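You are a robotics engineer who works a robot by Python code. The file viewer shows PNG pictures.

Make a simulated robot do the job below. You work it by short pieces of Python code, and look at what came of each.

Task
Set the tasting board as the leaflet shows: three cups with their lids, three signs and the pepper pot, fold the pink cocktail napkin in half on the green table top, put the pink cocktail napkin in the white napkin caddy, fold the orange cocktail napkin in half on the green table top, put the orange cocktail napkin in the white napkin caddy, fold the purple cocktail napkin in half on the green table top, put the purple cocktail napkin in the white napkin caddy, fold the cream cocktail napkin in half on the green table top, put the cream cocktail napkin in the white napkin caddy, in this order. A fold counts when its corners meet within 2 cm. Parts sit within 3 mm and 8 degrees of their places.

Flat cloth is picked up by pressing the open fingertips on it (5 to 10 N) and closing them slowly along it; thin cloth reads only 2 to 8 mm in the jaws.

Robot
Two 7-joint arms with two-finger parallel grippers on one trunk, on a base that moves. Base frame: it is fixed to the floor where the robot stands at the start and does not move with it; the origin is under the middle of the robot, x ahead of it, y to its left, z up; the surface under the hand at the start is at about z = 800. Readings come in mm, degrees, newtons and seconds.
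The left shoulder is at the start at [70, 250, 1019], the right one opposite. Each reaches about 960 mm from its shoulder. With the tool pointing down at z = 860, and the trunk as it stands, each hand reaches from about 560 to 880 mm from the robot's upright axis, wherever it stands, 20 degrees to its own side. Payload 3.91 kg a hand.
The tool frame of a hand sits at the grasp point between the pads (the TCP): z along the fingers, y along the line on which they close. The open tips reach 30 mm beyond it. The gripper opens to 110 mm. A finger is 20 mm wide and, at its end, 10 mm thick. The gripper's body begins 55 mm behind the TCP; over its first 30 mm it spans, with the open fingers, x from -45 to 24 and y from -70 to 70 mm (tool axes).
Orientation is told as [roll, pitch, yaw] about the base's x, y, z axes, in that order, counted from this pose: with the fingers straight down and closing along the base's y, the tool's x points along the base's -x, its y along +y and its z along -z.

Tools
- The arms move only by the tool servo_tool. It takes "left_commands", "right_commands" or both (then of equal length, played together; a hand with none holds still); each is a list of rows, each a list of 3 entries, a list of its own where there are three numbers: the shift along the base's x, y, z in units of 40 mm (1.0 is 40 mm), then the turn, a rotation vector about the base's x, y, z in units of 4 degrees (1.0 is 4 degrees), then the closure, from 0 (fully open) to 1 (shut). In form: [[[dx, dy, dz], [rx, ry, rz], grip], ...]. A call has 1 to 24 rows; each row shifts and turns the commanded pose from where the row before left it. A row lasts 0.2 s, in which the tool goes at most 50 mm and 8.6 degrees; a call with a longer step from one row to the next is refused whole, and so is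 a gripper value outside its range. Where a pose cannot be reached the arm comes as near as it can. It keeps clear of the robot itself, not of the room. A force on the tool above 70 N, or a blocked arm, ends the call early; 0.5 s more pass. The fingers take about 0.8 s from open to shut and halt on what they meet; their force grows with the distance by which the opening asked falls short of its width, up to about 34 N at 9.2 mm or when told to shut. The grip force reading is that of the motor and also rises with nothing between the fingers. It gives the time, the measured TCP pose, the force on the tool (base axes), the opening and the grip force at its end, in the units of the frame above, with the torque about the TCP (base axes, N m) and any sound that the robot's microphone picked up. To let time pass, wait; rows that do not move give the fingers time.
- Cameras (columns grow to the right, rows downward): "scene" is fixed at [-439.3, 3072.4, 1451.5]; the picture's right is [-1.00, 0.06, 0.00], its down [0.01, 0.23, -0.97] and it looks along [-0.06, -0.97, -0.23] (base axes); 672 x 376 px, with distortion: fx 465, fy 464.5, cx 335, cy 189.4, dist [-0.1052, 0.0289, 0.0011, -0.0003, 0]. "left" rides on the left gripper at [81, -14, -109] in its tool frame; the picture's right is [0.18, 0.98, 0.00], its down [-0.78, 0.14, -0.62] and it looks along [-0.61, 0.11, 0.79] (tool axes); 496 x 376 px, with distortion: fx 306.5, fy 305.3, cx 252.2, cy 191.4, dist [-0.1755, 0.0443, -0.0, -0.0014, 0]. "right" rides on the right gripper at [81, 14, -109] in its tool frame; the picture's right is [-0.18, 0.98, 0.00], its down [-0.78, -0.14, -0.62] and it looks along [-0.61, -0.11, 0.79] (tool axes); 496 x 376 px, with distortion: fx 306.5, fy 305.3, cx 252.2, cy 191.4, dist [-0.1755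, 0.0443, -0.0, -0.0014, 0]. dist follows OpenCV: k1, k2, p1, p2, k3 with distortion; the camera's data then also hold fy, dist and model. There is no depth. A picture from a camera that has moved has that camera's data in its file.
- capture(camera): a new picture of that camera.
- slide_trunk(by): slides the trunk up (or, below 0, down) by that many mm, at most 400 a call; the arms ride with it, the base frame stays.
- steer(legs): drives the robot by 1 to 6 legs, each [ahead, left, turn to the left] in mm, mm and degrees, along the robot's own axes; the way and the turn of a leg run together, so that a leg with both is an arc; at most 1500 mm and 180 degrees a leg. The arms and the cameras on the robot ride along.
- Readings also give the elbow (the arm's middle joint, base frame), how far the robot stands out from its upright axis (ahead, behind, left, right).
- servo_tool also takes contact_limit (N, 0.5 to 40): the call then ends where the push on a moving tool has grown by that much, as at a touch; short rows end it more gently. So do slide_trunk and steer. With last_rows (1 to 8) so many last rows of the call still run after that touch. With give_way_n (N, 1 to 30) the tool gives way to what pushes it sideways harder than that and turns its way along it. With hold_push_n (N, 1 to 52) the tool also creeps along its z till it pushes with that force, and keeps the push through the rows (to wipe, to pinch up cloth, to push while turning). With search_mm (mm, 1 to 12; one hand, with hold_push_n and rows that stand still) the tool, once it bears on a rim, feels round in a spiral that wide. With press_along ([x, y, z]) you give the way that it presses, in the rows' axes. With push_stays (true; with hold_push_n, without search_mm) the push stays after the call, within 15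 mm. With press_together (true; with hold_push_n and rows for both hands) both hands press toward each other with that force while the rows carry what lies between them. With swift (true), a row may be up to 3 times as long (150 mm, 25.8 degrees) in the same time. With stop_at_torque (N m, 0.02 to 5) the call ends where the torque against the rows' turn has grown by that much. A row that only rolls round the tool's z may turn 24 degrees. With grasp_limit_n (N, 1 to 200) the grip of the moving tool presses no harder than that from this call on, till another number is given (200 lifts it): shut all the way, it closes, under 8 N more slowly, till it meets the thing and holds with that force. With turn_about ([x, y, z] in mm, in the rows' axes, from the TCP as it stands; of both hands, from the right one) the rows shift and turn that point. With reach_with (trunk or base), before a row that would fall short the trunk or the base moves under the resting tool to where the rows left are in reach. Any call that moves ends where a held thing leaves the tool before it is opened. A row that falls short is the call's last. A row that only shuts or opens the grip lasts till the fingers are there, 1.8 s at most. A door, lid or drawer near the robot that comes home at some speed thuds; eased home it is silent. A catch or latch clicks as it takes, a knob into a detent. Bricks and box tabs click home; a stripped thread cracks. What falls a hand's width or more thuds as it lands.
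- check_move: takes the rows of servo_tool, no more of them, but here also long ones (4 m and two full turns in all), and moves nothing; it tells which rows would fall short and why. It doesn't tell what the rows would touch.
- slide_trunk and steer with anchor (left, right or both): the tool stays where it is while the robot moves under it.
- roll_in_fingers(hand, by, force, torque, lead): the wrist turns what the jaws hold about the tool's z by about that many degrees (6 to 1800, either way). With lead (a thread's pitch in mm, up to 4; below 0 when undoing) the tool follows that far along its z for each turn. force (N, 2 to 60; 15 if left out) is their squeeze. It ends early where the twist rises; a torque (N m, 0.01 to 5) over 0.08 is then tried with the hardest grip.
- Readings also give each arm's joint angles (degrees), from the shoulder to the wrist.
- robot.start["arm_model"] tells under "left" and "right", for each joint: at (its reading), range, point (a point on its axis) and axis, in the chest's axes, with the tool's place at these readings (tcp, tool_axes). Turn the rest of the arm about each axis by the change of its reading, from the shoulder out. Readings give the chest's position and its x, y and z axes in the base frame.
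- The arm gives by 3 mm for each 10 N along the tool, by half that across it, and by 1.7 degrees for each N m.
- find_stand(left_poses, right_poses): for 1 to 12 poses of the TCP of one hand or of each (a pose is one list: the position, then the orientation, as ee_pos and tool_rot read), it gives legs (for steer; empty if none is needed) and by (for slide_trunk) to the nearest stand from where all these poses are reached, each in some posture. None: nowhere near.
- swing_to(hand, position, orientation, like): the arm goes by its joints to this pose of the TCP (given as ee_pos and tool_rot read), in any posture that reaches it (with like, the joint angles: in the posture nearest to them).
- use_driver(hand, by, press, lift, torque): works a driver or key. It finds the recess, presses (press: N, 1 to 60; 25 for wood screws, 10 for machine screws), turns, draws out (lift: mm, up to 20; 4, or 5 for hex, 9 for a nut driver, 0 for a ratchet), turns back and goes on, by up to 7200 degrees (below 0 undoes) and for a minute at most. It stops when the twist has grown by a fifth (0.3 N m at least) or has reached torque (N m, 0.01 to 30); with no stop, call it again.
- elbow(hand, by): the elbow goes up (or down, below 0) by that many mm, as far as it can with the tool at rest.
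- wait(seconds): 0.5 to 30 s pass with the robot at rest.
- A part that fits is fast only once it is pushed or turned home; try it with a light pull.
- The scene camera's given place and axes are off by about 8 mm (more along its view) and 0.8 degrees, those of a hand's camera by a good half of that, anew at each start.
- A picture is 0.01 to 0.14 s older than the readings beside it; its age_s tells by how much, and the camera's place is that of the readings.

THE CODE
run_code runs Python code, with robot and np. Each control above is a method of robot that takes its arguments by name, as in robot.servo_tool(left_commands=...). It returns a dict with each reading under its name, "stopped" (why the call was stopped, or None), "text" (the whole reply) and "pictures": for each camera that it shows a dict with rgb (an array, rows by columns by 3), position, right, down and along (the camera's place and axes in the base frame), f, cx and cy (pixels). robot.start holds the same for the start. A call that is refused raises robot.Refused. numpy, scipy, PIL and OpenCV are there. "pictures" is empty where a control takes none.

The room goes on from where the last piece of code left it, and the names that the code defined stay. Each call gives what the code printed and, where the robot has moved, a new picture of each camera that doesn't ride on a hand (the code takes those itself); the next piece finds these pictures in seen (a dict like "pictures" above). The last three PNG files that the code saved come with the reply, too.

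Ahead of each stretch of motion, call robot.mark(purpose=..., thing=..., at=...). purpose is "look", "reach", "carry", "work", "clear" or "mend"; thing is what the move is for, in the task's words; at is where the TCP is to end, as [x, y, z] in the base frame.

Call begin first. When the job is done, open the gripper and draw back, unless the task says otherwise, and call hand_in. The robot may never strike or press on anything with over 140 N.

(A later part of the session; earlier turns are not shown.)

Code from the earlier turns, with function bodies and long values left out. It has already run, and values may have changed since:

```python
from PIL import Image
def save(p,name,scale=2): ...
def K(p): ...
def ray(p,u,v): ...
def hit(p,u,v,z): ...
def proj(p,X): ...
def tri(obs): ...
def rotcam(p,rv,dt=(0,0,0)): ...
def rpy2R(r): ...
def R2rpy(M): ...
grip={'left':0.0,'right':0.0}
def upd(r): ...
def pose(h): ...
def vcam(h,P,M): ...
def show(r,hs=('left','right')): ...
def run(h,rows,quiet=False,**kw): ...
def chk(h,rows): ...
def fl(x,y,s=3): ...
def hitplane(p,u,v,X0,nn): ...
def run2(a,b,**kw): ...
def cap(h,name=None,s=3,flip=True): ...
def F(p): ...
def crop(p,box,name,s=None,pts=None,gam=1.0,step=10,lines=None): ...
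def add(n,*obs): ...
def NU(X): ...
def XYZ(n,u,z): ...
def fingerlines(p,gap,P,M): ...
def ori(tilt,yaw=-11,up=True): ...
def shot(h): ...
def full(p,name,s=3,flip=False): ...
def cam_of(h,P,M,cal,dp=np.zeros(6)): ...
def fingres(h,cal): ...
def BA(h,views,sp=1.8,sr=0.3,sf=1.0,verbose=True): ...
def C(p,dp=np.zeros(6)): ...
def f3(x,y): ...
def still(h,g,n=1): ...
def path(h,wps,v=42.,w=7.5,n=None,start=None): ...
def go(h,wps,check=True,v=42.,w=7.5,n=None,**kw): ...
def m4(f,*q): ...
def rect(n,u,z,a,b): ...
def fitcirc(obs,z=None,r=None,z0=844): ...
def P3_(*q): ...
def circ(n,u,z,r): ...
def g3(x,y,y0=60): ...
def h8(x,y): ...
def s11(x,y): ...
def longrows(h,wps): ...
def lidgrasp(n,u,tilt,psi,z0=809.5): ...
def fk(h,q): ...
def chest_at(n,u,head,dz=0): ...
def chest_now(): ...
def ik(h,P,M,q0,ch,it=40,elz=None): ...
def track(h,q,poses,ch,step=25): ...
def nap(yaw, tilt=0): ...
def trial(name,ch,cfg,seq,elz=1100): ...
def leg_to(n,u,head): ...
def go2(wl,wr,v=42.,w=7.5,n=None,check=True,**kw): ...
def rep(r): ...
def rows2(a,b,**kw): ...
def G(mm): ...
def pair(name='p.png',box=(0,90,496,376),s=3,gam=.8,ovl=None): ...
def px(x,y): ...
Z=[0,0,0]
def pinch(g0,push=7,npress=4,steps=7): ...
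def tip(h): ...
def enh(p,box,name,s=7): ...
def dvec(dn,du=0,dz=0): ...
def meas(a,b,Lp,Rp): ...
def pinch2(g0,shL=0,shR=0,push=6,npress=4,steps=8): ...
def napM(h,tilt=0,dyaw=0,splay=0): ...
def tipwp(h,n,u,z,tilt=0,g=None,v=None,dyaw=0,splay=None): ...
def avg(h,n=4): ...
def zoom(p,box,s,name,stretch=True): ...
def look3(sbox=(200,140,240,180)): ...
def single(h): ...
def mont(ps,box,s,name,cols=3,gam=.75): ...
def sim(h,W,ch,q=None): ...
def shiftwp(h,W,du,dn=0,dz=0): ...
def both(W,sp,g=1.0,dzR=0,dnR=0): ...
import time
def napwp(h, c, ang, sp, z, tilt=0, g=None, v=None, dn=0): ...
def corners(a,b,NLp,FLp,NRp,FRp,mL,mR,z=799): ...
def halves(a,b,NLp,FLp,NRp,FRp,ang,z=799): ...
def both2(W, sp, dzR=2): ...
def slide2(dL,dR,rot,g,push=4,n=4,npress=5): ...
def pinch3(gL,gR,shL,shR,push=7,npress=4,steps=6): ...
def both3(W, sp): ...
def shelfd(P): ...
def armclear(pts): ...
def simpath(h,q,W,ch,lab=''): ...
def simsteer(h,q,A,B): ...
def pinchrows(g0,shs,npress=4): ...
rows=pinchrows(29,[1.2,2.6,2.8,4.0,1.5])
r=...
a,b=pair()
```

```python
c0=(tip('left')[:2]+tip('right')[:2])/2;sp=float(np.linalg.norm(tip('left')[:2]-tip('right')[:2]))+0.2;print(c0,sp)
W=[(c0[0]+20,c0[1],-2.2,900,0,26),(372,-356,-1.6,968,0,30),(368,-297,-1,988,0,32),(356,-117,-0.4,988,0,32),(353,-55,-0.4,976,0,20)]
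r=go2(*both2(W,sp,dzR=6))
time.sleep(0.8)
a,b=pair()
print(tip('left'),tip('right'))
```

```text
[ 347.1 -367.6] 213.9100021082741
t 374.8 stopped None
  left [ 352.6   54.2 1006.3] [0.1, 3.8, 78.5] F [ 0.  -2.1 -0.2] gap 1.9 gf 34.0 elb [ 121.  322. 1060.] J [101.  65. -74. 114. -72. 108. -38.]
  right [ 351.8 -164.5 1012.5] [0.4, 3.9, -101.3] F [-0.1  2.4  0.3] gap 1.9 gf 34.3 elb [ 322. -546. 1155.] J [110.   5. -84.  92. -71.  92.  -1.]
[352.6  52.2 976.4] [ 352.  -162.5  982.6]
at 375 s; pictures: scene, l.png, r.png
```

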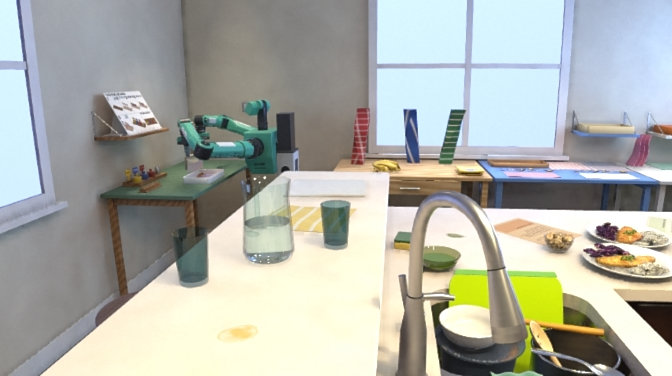

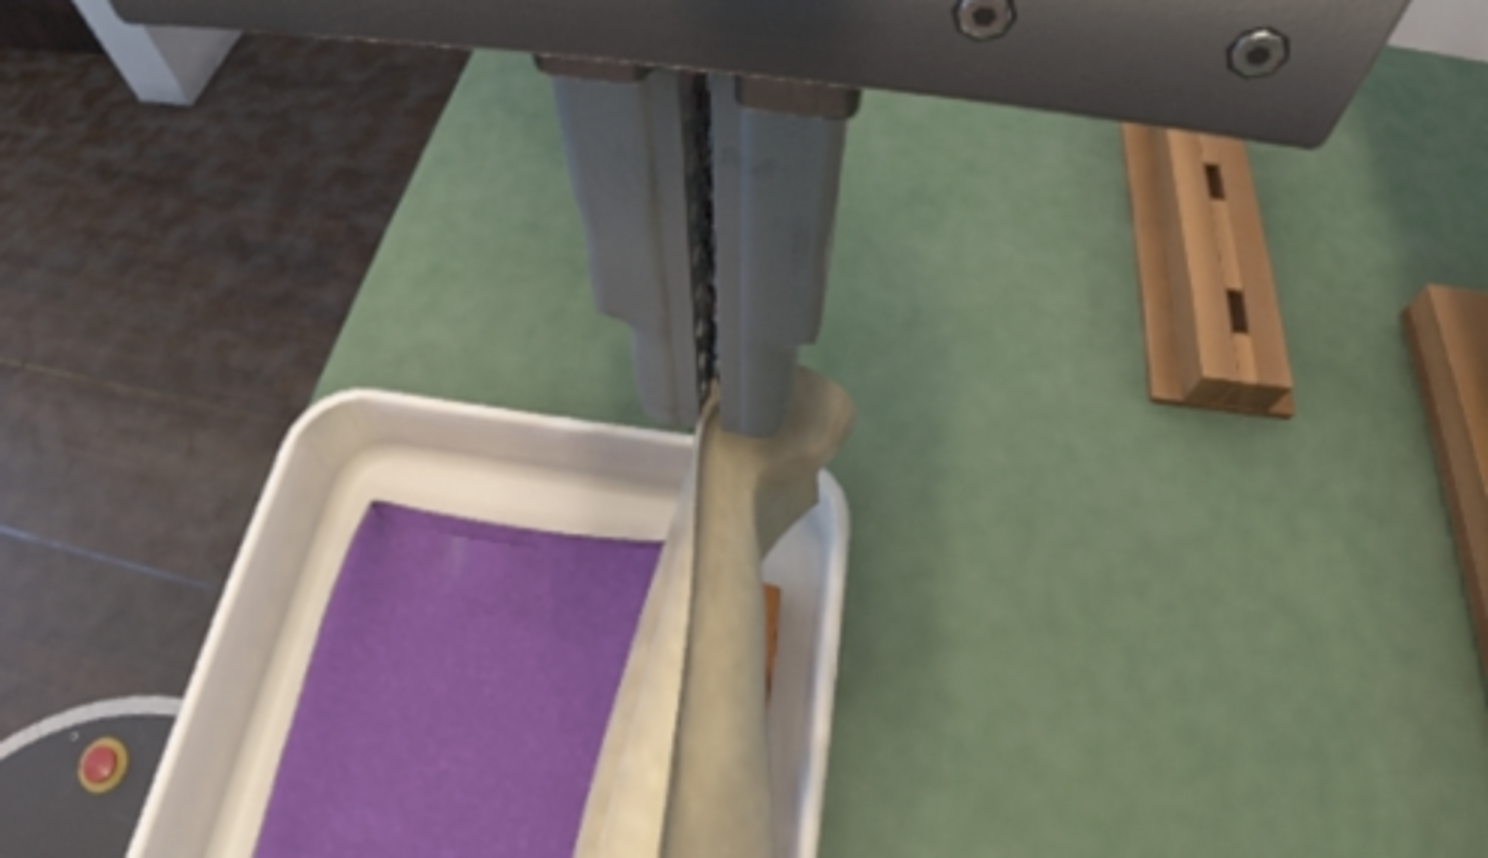

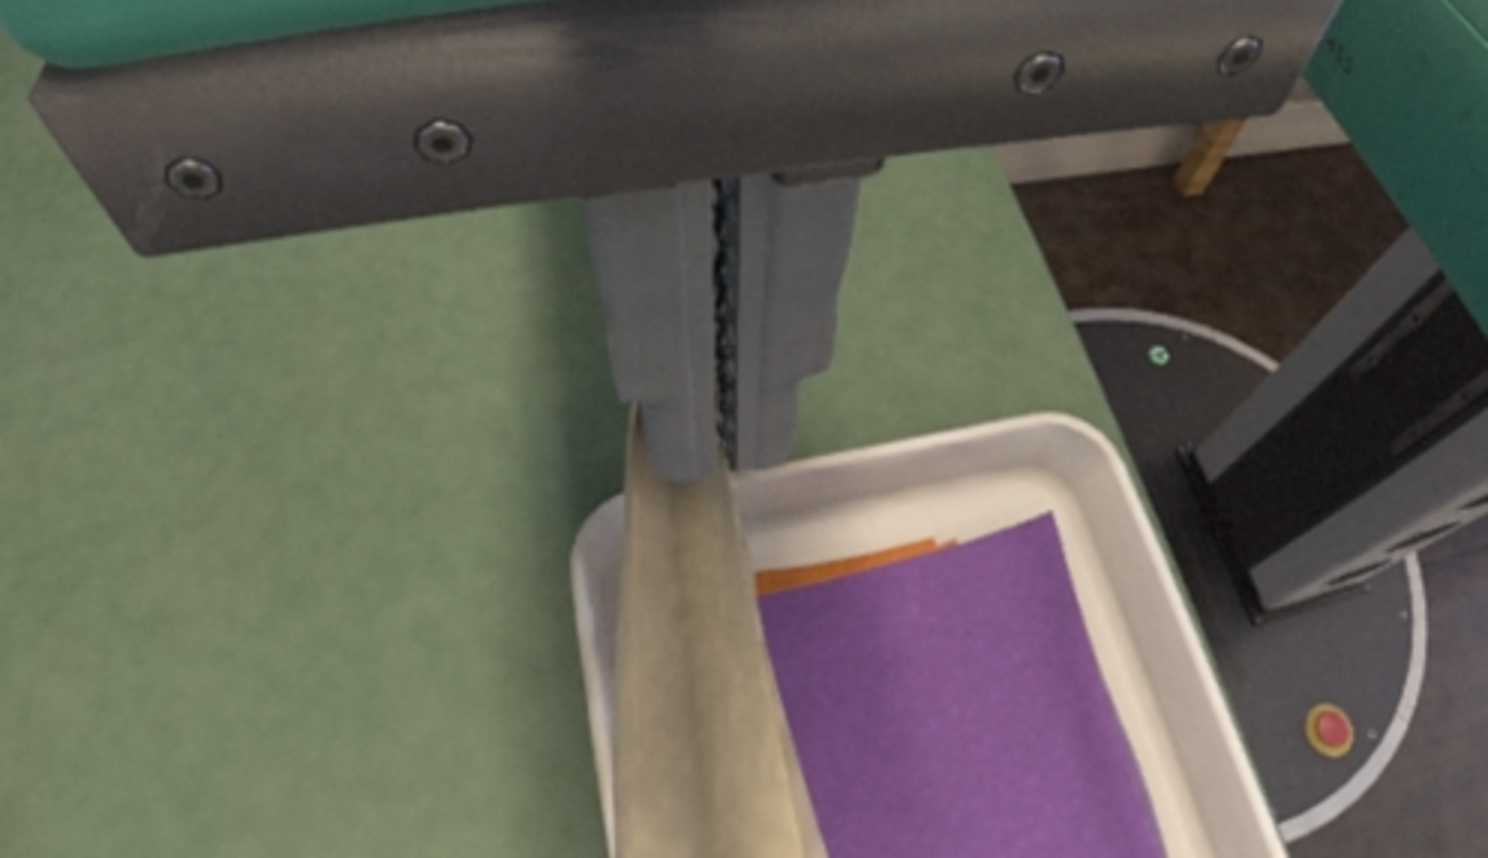

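```python
r=go2(*both3([(349,-55,-0.4,928,937,0,22)],sp-0.8))
W=[(320,-55,-0.4,915,923,0,12),(289,-55,-0.4,895,901,0,16),(260,-55,-0.4,864,869,-1,20),(241,-55,-0.4,832,835,-2,18)]
r=go2(*both3(W,sp-0.8))
a,b=pair()
print(tip('left'),tip('right'))
```

```text
t 376.7 stopped None
  left [350.2  53.4 957. ] [0.2, 3.8, 78.5] F [-0.3 -0.9 -0.7] gap 1.9 gf 34.1 elb [ 109.  329. 1047.] J [ 98.  67. -78. 117. -76. 103. -39.]
  right [ 348.6 -163.4  966.3] [-0.2, 3.8, -101.3] F [0.  1.  0.4] gap 1.9 gf 34.2 elb [ 329. -547. 1136.] J [107.   6. -88.  95. -73.  89.   1.]
t 379.4 stopped None
  left [242.1  53.5 862.8] [1.5, 4.2, 79.0] F [-0.1 -1.7 -0.4] gap 1.9 gf 33.3 elb [  21.  359. 1019.] J [ 88.  81. -80. 137. -82.  92. -34.]
  right [ 241.  -164.5  865.5] [-1.9, 4.2, -101.9] F [0.1 1.7 0.6] gap 1.9 gf 34.1 elb [ 338. -536. 1094.] J [101.   4. -93. 112. -80.  79.  19.]
[241.4  51.3 832.9] [ 240.1 -162.3  835.6]
at 379 s; pictures: scene, l.png, r.png
```

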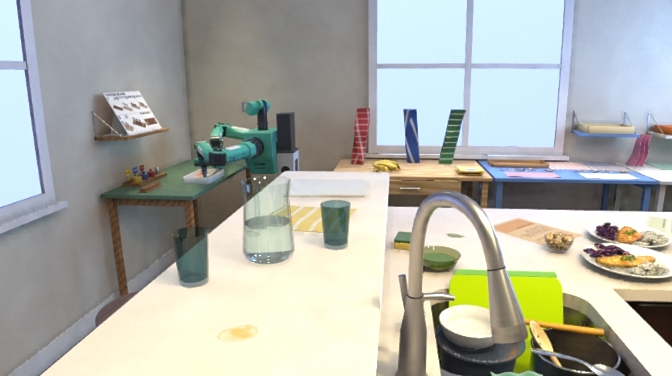

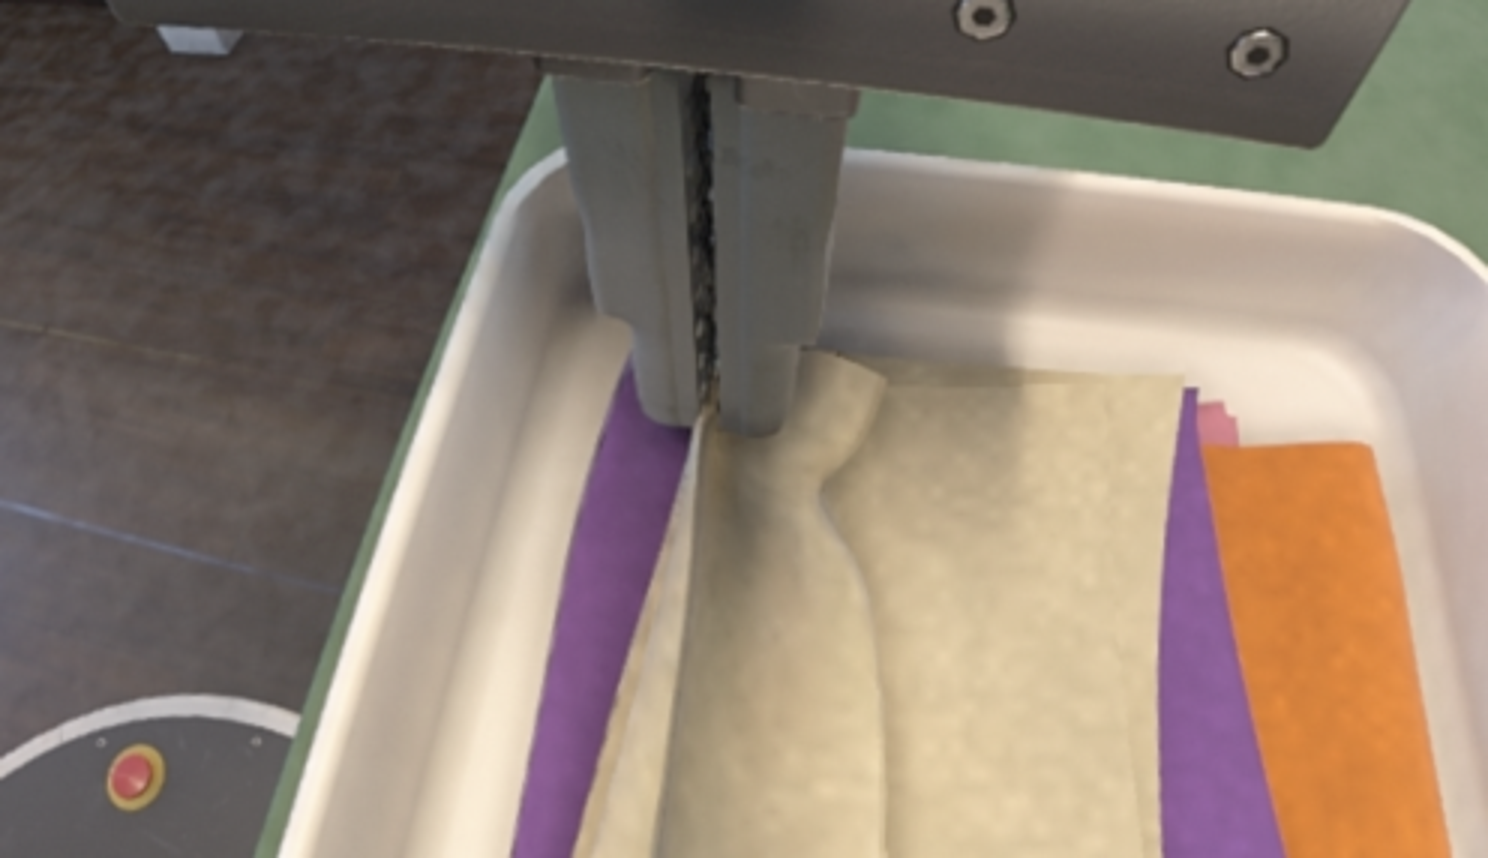

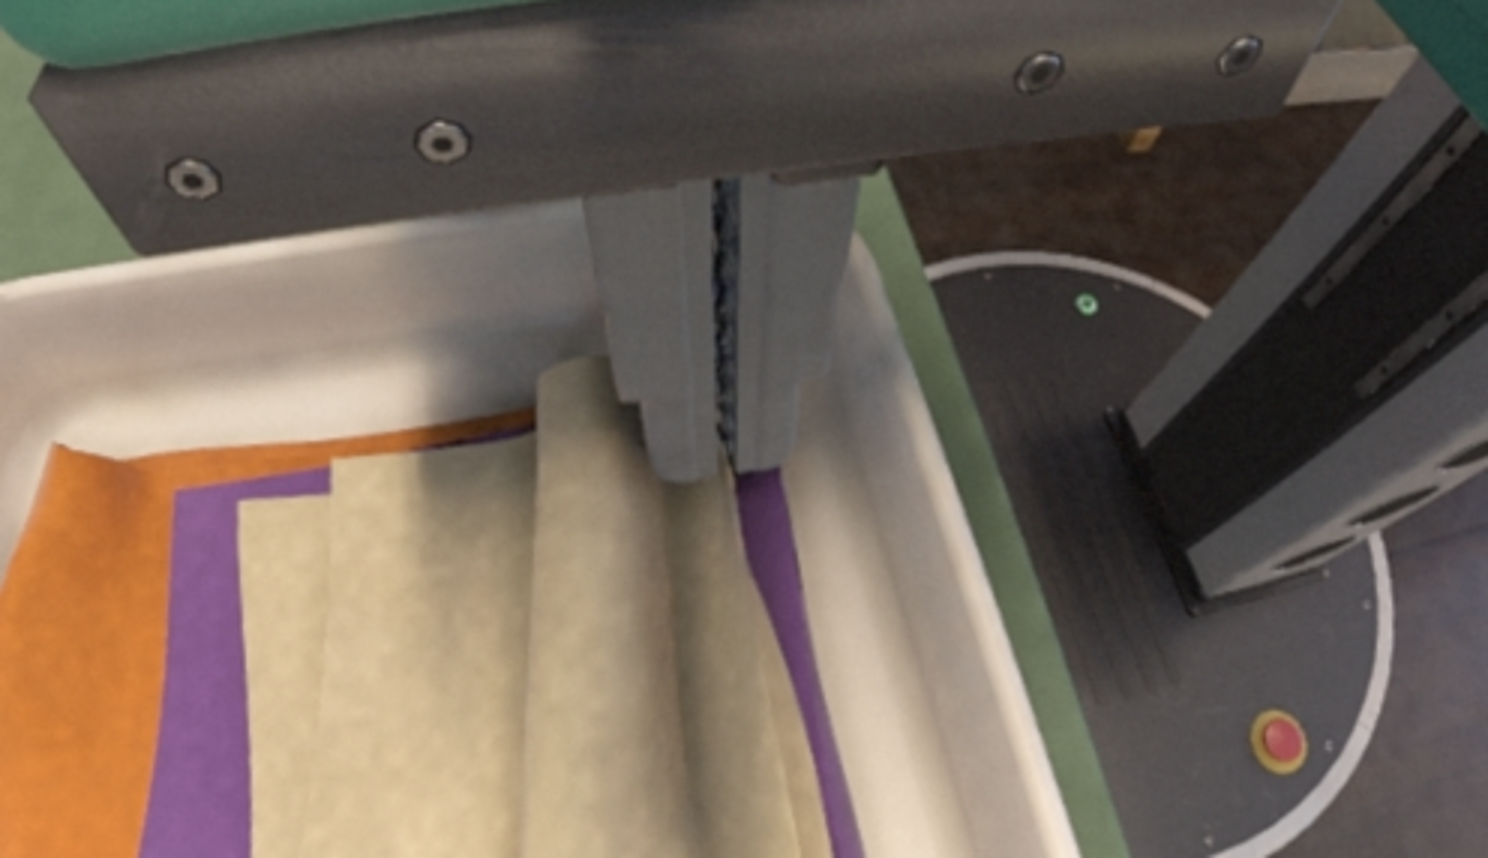

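```python
robot.mark(purpose='clear',thing='cream cocktail napkin',at=list(map(float,tipwp('left',268,50,868,0)[0])))
W=[(242,-55,-0.4,837,840,-2,4,G(18)),(248,-55,0,862,865,-1,16,G(30)),(268,-55,1,868,871,0,18,G(44))]
r=go2(*both3(W,sp+1))
a,b=pair()
```

```text
t 381.1 stopped None
  left [265.8  54.7 897.5] [0.4, 4.0, 79.7] F [-0.5  0.  -0.3] gap 43.7 gf 0.0 elb [  41.  355. 1024.] J [ 90.  78. -77. 133. -78.  96. -34.]
  right [ 270.1 -164.   900.6] [-0.2, 3.8, -99.8] F [-0.2  0.1  0.1] gap 43.7 gf 0.1 elb [ 334. -542. 1111.] J [103.   5. -91. 108. -78.  82.  12.]
at 381 s; pictures: scene, l.png, r.png
```

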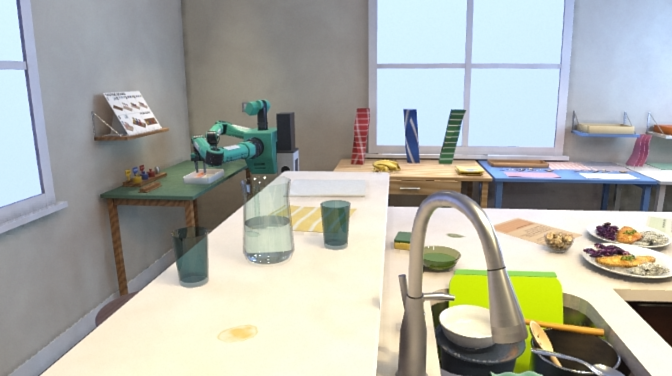

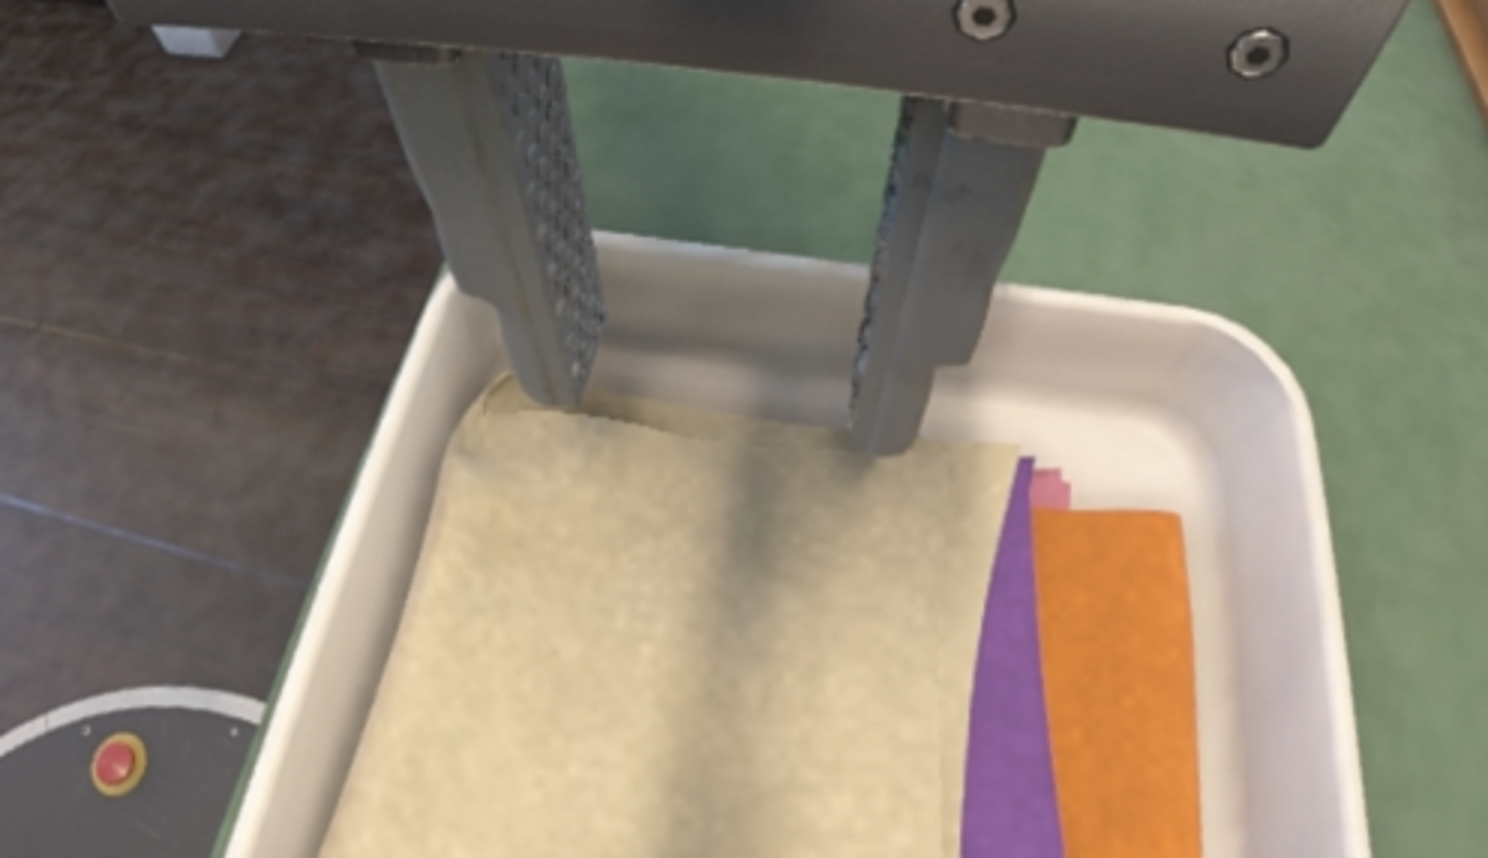

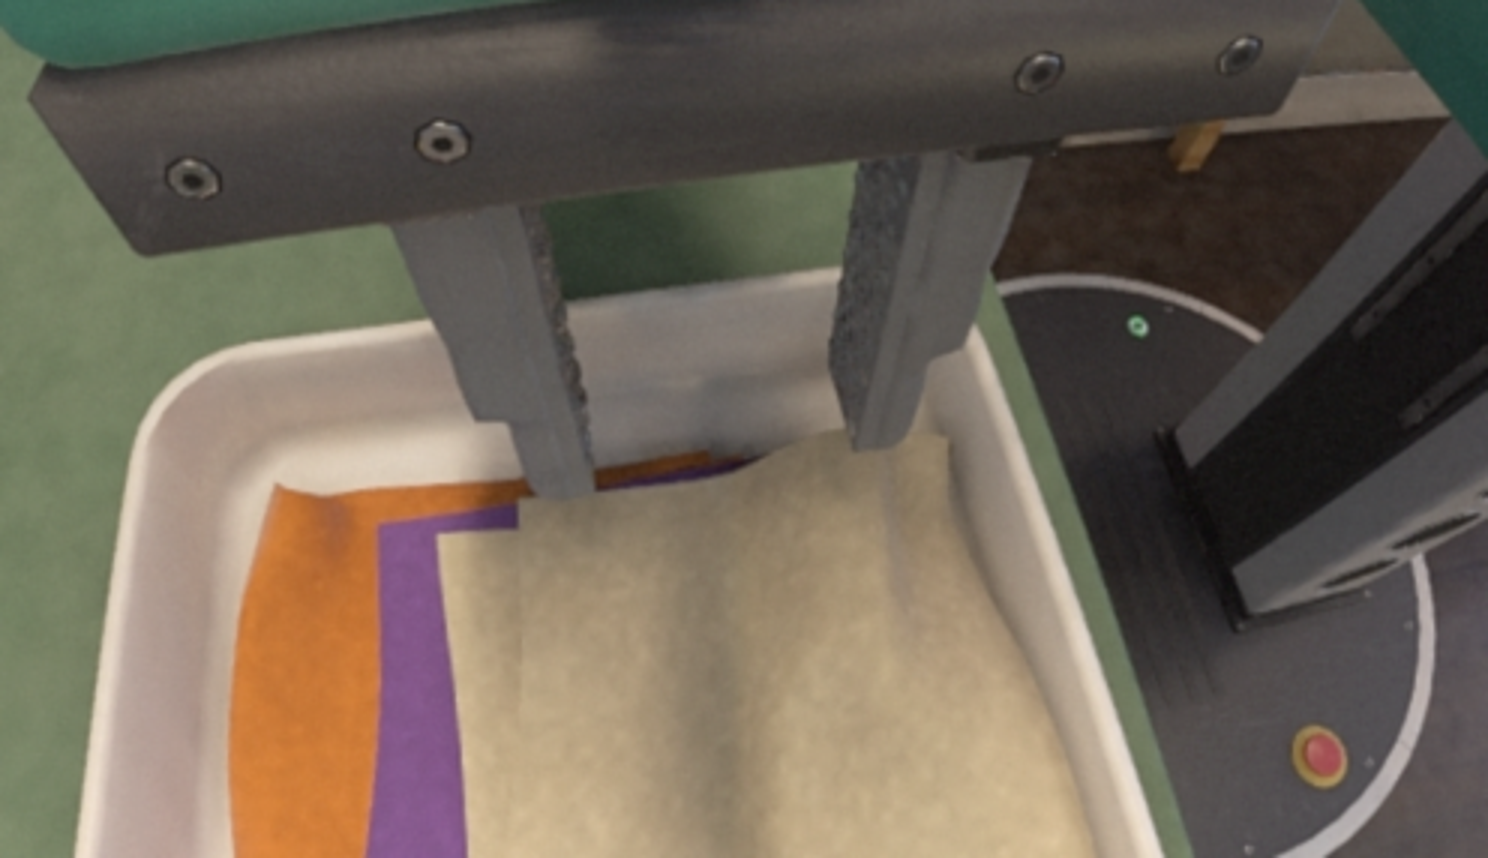

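```python
meas(a,b,[('low corner',(1021,445),812),('low edge',(962,800),811),('top edge',(942,800),812),('crease corner',(488,395),820),('crease',(420,570),818),('purple',(1035,457),809)],
 [('top corner',(519,498),812),('low corner',(438,535),811),('top edge',(520,750),812),('low edge',(462,750),811),('crease corner',(947,437),818),('crease',(1040,700),818),('purple',(378,524),809)])
enh(a,(270,215,370,376),'l.png',s=7);enh(b,(115,230,235,376),'r.png',s=7)
```

```text
L low corner [329.3  76.3 812. ]
L low edge [321.4  -1.4 811. ]
L top edge [317.4  -2.  812. ]
L crease corner [207.5  63.9 820. ]
L crease [205.2  21.9 818. ]
L purple [333.4  75.2 809. ]
R top corner [ 314.8 -176.9  812. ]
R low corner [ 334.5 -170.5  811. ]
R top edge [ 317.6 -120.1  812. ]
R low edge [ 330.1 -121.6  811. ]
R crease corner [ 212.4 -174.9  818. ]
R crease [ 208.9 -112.2  818. ]
R purple [ 349.7 -175.7  809. ]
l.png origin 270 215 scale 7
r.png origin 115 230 scale 7
at 381 s; pictures: l.png, r.png
```

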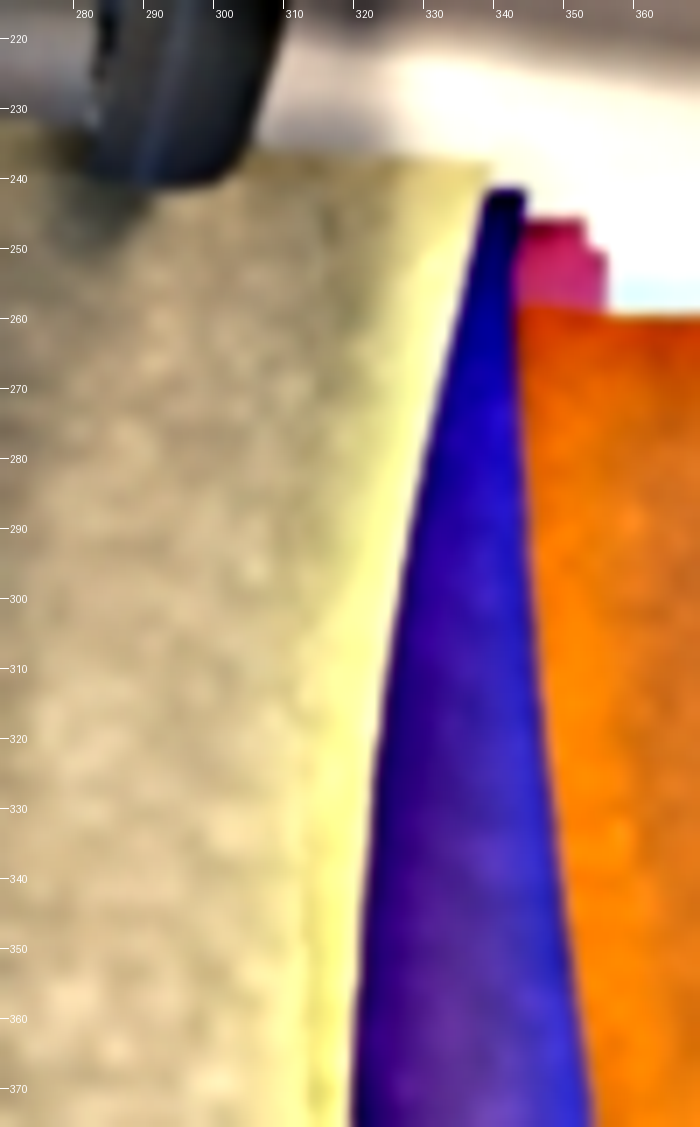

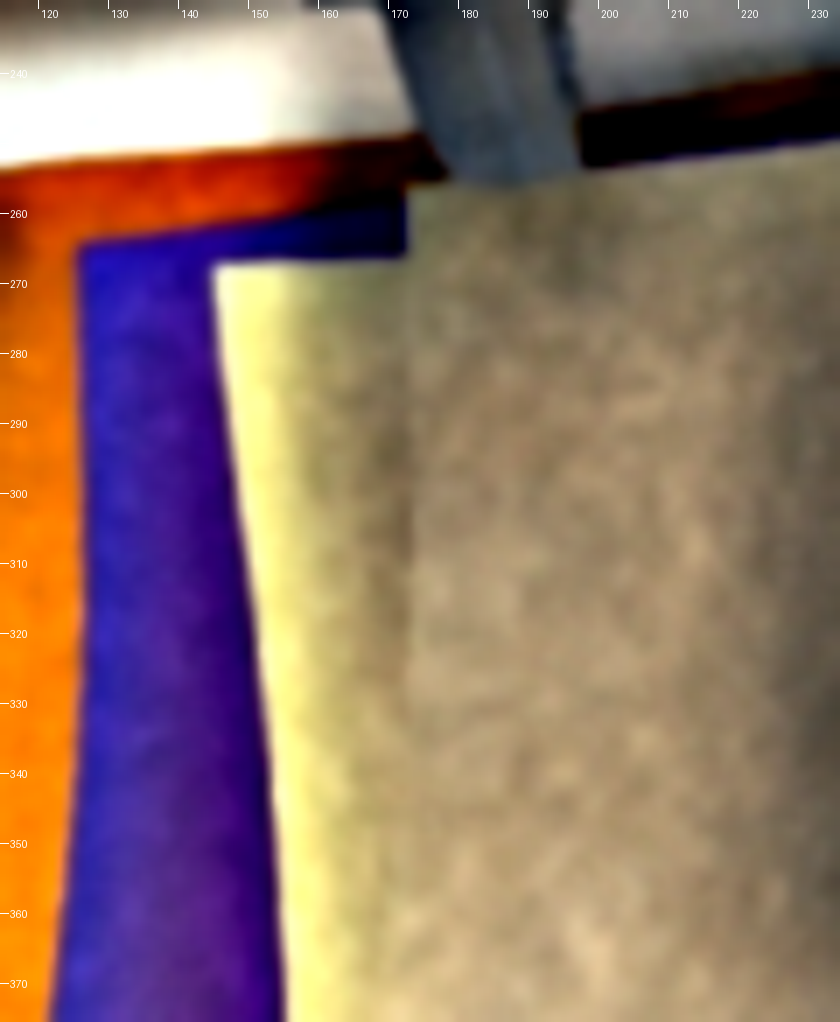

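```python
print(tip('left'), tip('right'))
a,b=pair()
```

```text
[265.7  52.6 867.6] [ 270.  -162.   870.7]
at 381 s; pictures: l.png, r.png
```

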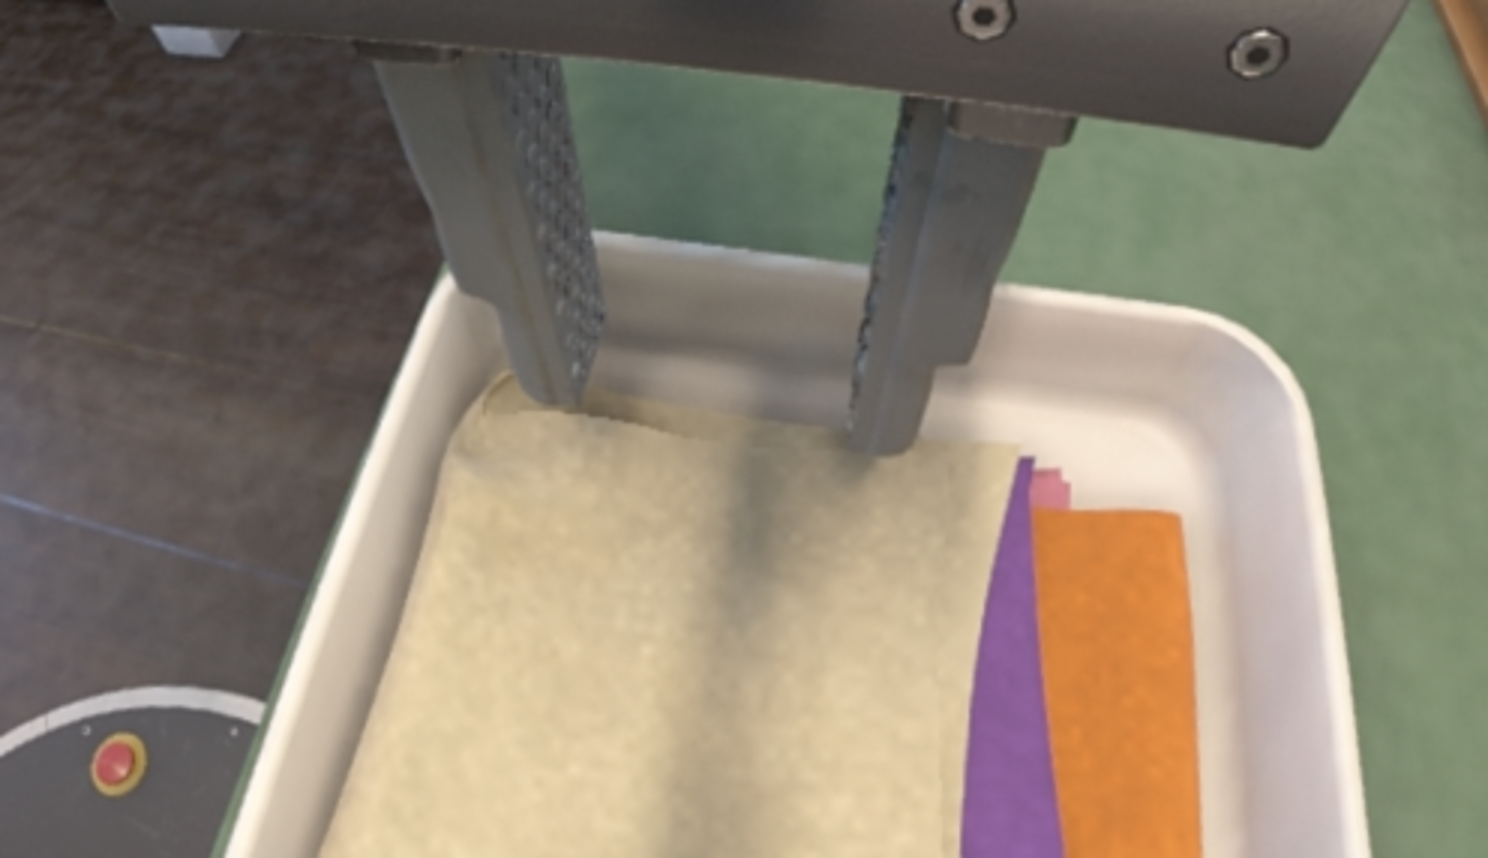

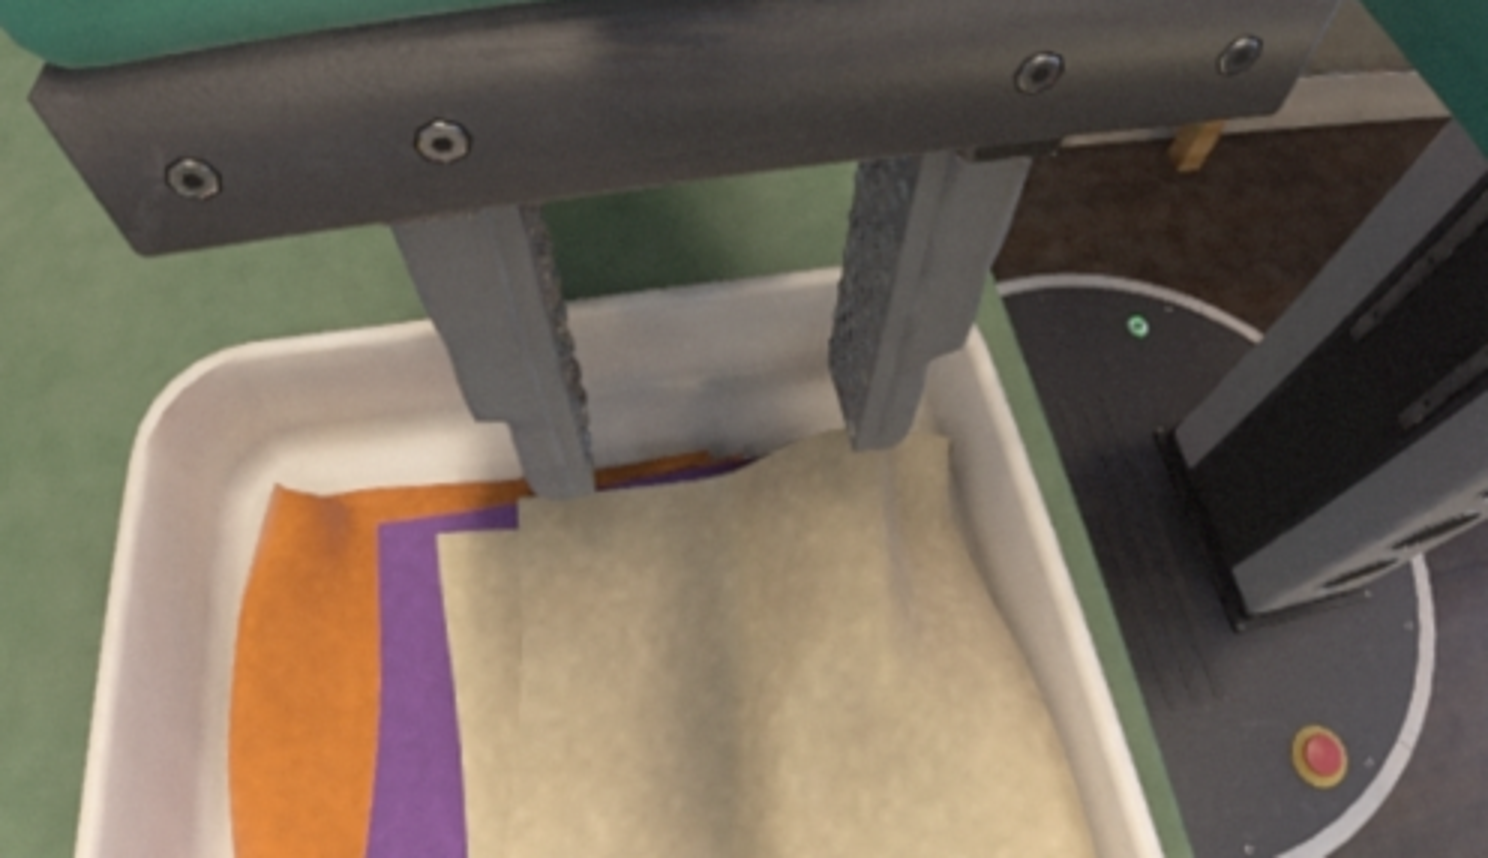

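```python
print(pose('left'),pose('right'),grip)
def crop(p,box,name,s=8,lo=2,hi=98):
    x0,y0,x1,y1=box
    im=p['rgb'][y0:y1,x0:x1].astype(float)
    g=im.mean(2)
    import cv2
    g=cv2.GaussianBlur(g,(0,0),0.7)
    m=(im[...,0]>im[...,2]+25)&(im[...,1]>im[...,2]+15)&(im[...,0]<im[...,1]+45)
    l,h=np.percentile(g[m],[lo,hi])
    g=np.clip((g-l)/(h-l),0,1)*255
    Image.fromarray(g.astype(np.uint8)).resize(((x1-x0)*s,(y1-y0)*s),Image.BICUBIC).save(name)
crop(a,(230,210,370,376),'e1.png',s=6)
crop(b,(130,230,270,376),'e2.png',s=6)
```

```text
(array([271.4,   3. , 897.5]), array([[-0.2, -1. , -0. ],
       [-1. ,  0.2, -0.1],
       [ 0.1,  0. , -1. ]])) (array([ 233.9, -212.5,  900.6]), array([[ 0.2,  1. ,  0. ],
       [ 1. , -0.2,  0.1],
       [ 0.1, -0. , -1. ]])) {'left': 0.6, 'right': 0.6}
at 381 s; pictures: e1.png, e2.png
```

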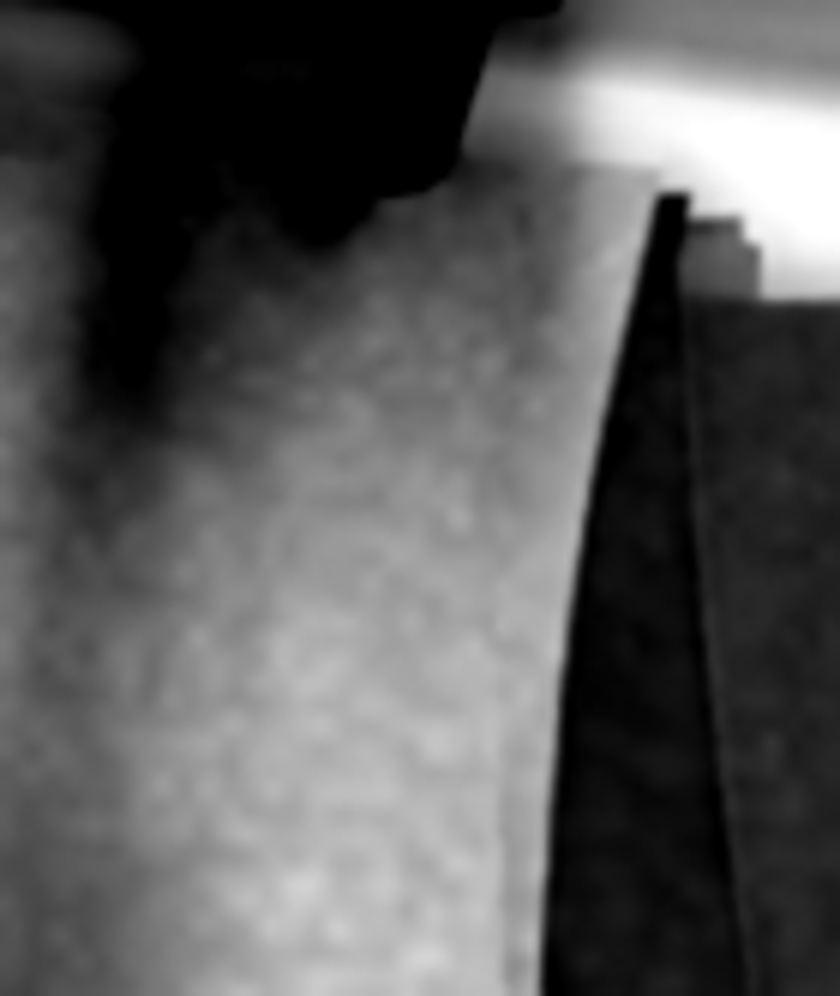

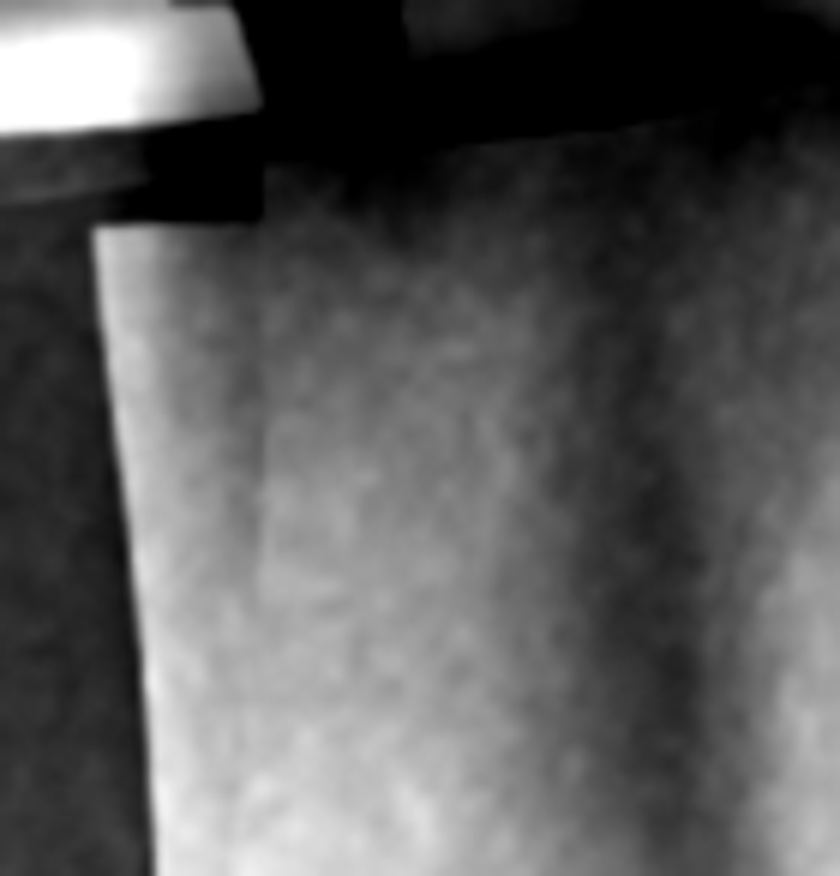

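```python
robot.mark(purpose='mend',thing='cream cocktail napkin',at=XYZ(283,52,846).tolist())
wl,wr=both3([(279,-55,0,836,839,0,30,G(24)),(283,-55,0,817,820,0,12,G(20))],214)
go2(wl,wr)
print(tip('left'),tip('right'))
a,b=pair()
```

```text
t 382.3 stopped None
  left [283.5  54.1 846.6] [-0.2, 4.1, 79.2] F [-0.1  0.2 -0.6] gap 20.7 gf 0.0 elb [  47.  353. 1016.] J [ 87.  77. -83. 132. -86.  90. -36.]
  right [ 283.  -164.6  849.8] [0.1, 4.1, -101.0] F [-0.1 -0.1  0.4] gap 20.7 gf 0.1 elb [ 341. -543. 1084.] J [100.   5. -95. 108. -84.  79.  13.]
[283.6  51.9 816.7] [ 283.1 -162.5  819.9]
at 382 s; pictures: scene, l.png, r.png
```

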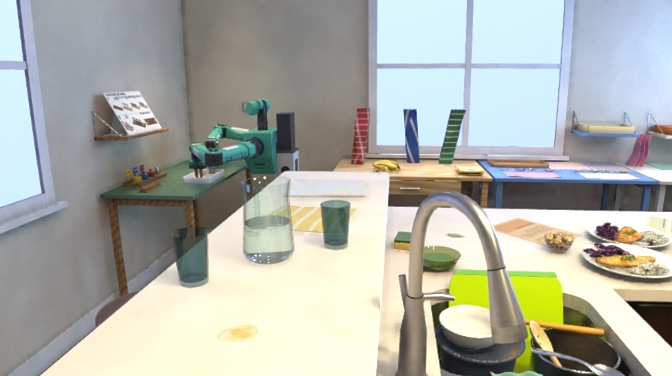

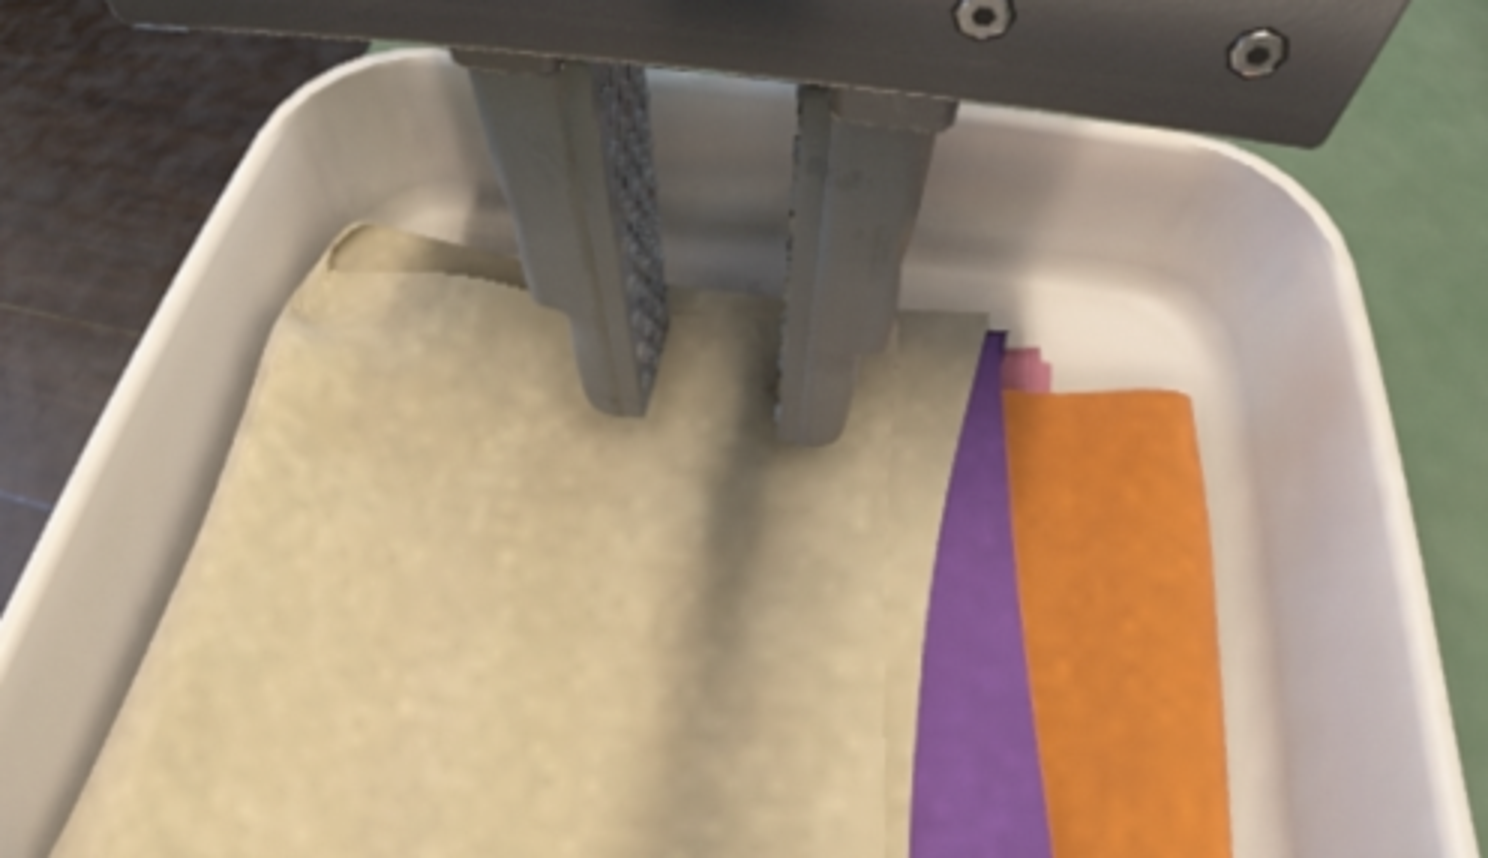

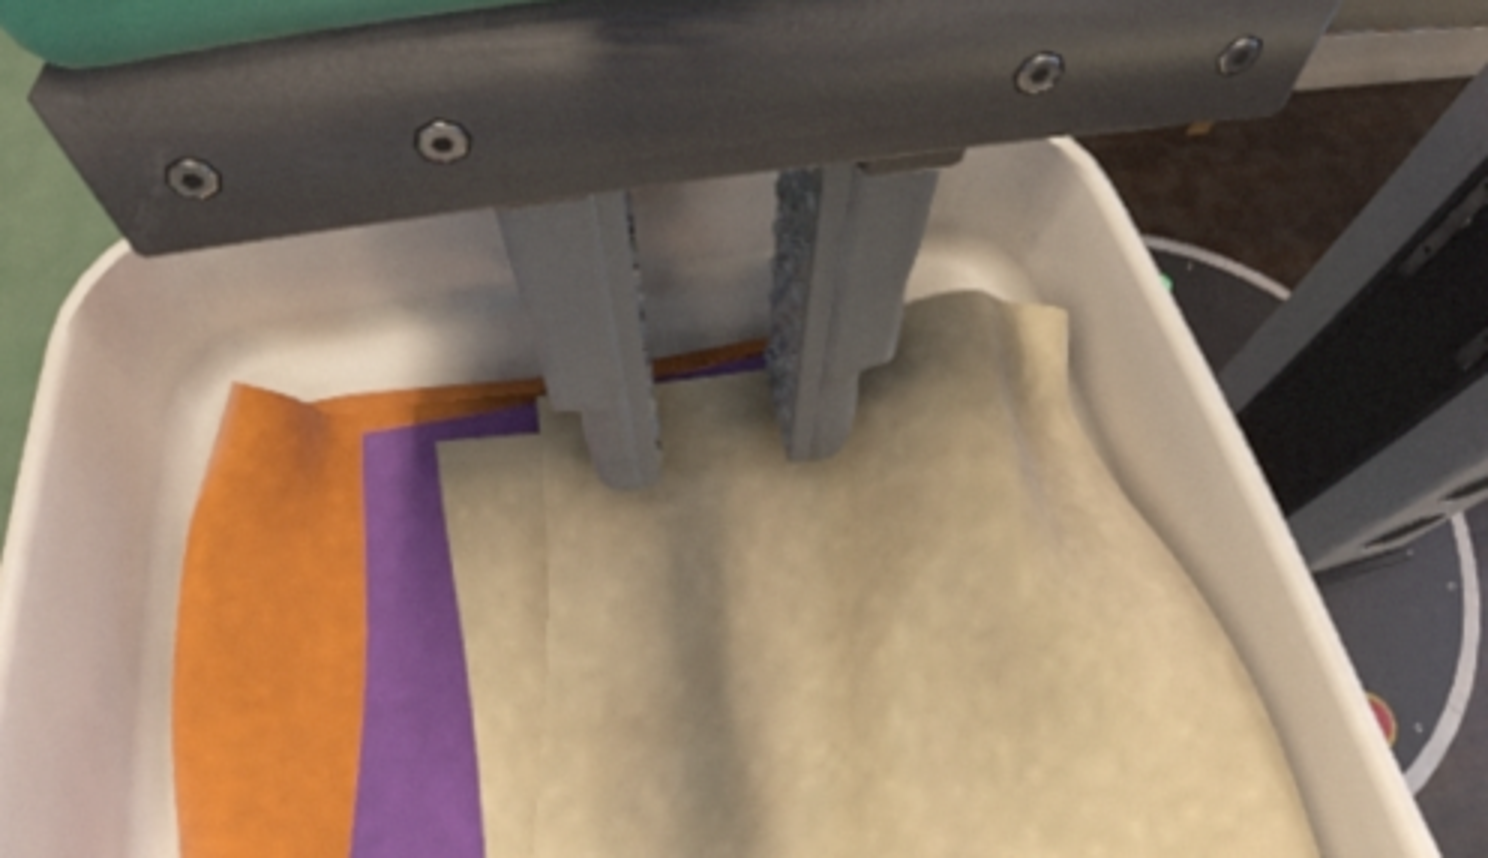

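```python
robot.mark(purpose='work',thing='cream cocktail napkin',at=XYZ(297,55,842).tolist())
r=slide2((13,1),(17,3),0,G(20),push=3.5,n=4,npress=5)
print(tip('left'),tip('right'))
a,b=pair()
```

```text
t 384.5 stopped None
  left [296.   54.6 839.6] [-0.3, 4.1, 79.1] F [-1.5  0.2  3.1] gap 17.8 gf 0.7 elb [  55.  351. 1013.] J [ 86.  76. -83. 130. -87.  89. -36.]
  right [ 299.8 -160.9  842.5] [0.0, 4.0, -101.0] F [-1.1 -0.   2.7] gap 19.6 gf 0.0 elb [ 341. -540. 1077.] J [ 98.   4. -96. 105. -84.  79.  10.]
[296.2  52.4 809.7] [ 299.8 -158.8  812.6]
at 385 s; pictures: scene, l.png, r.png
```

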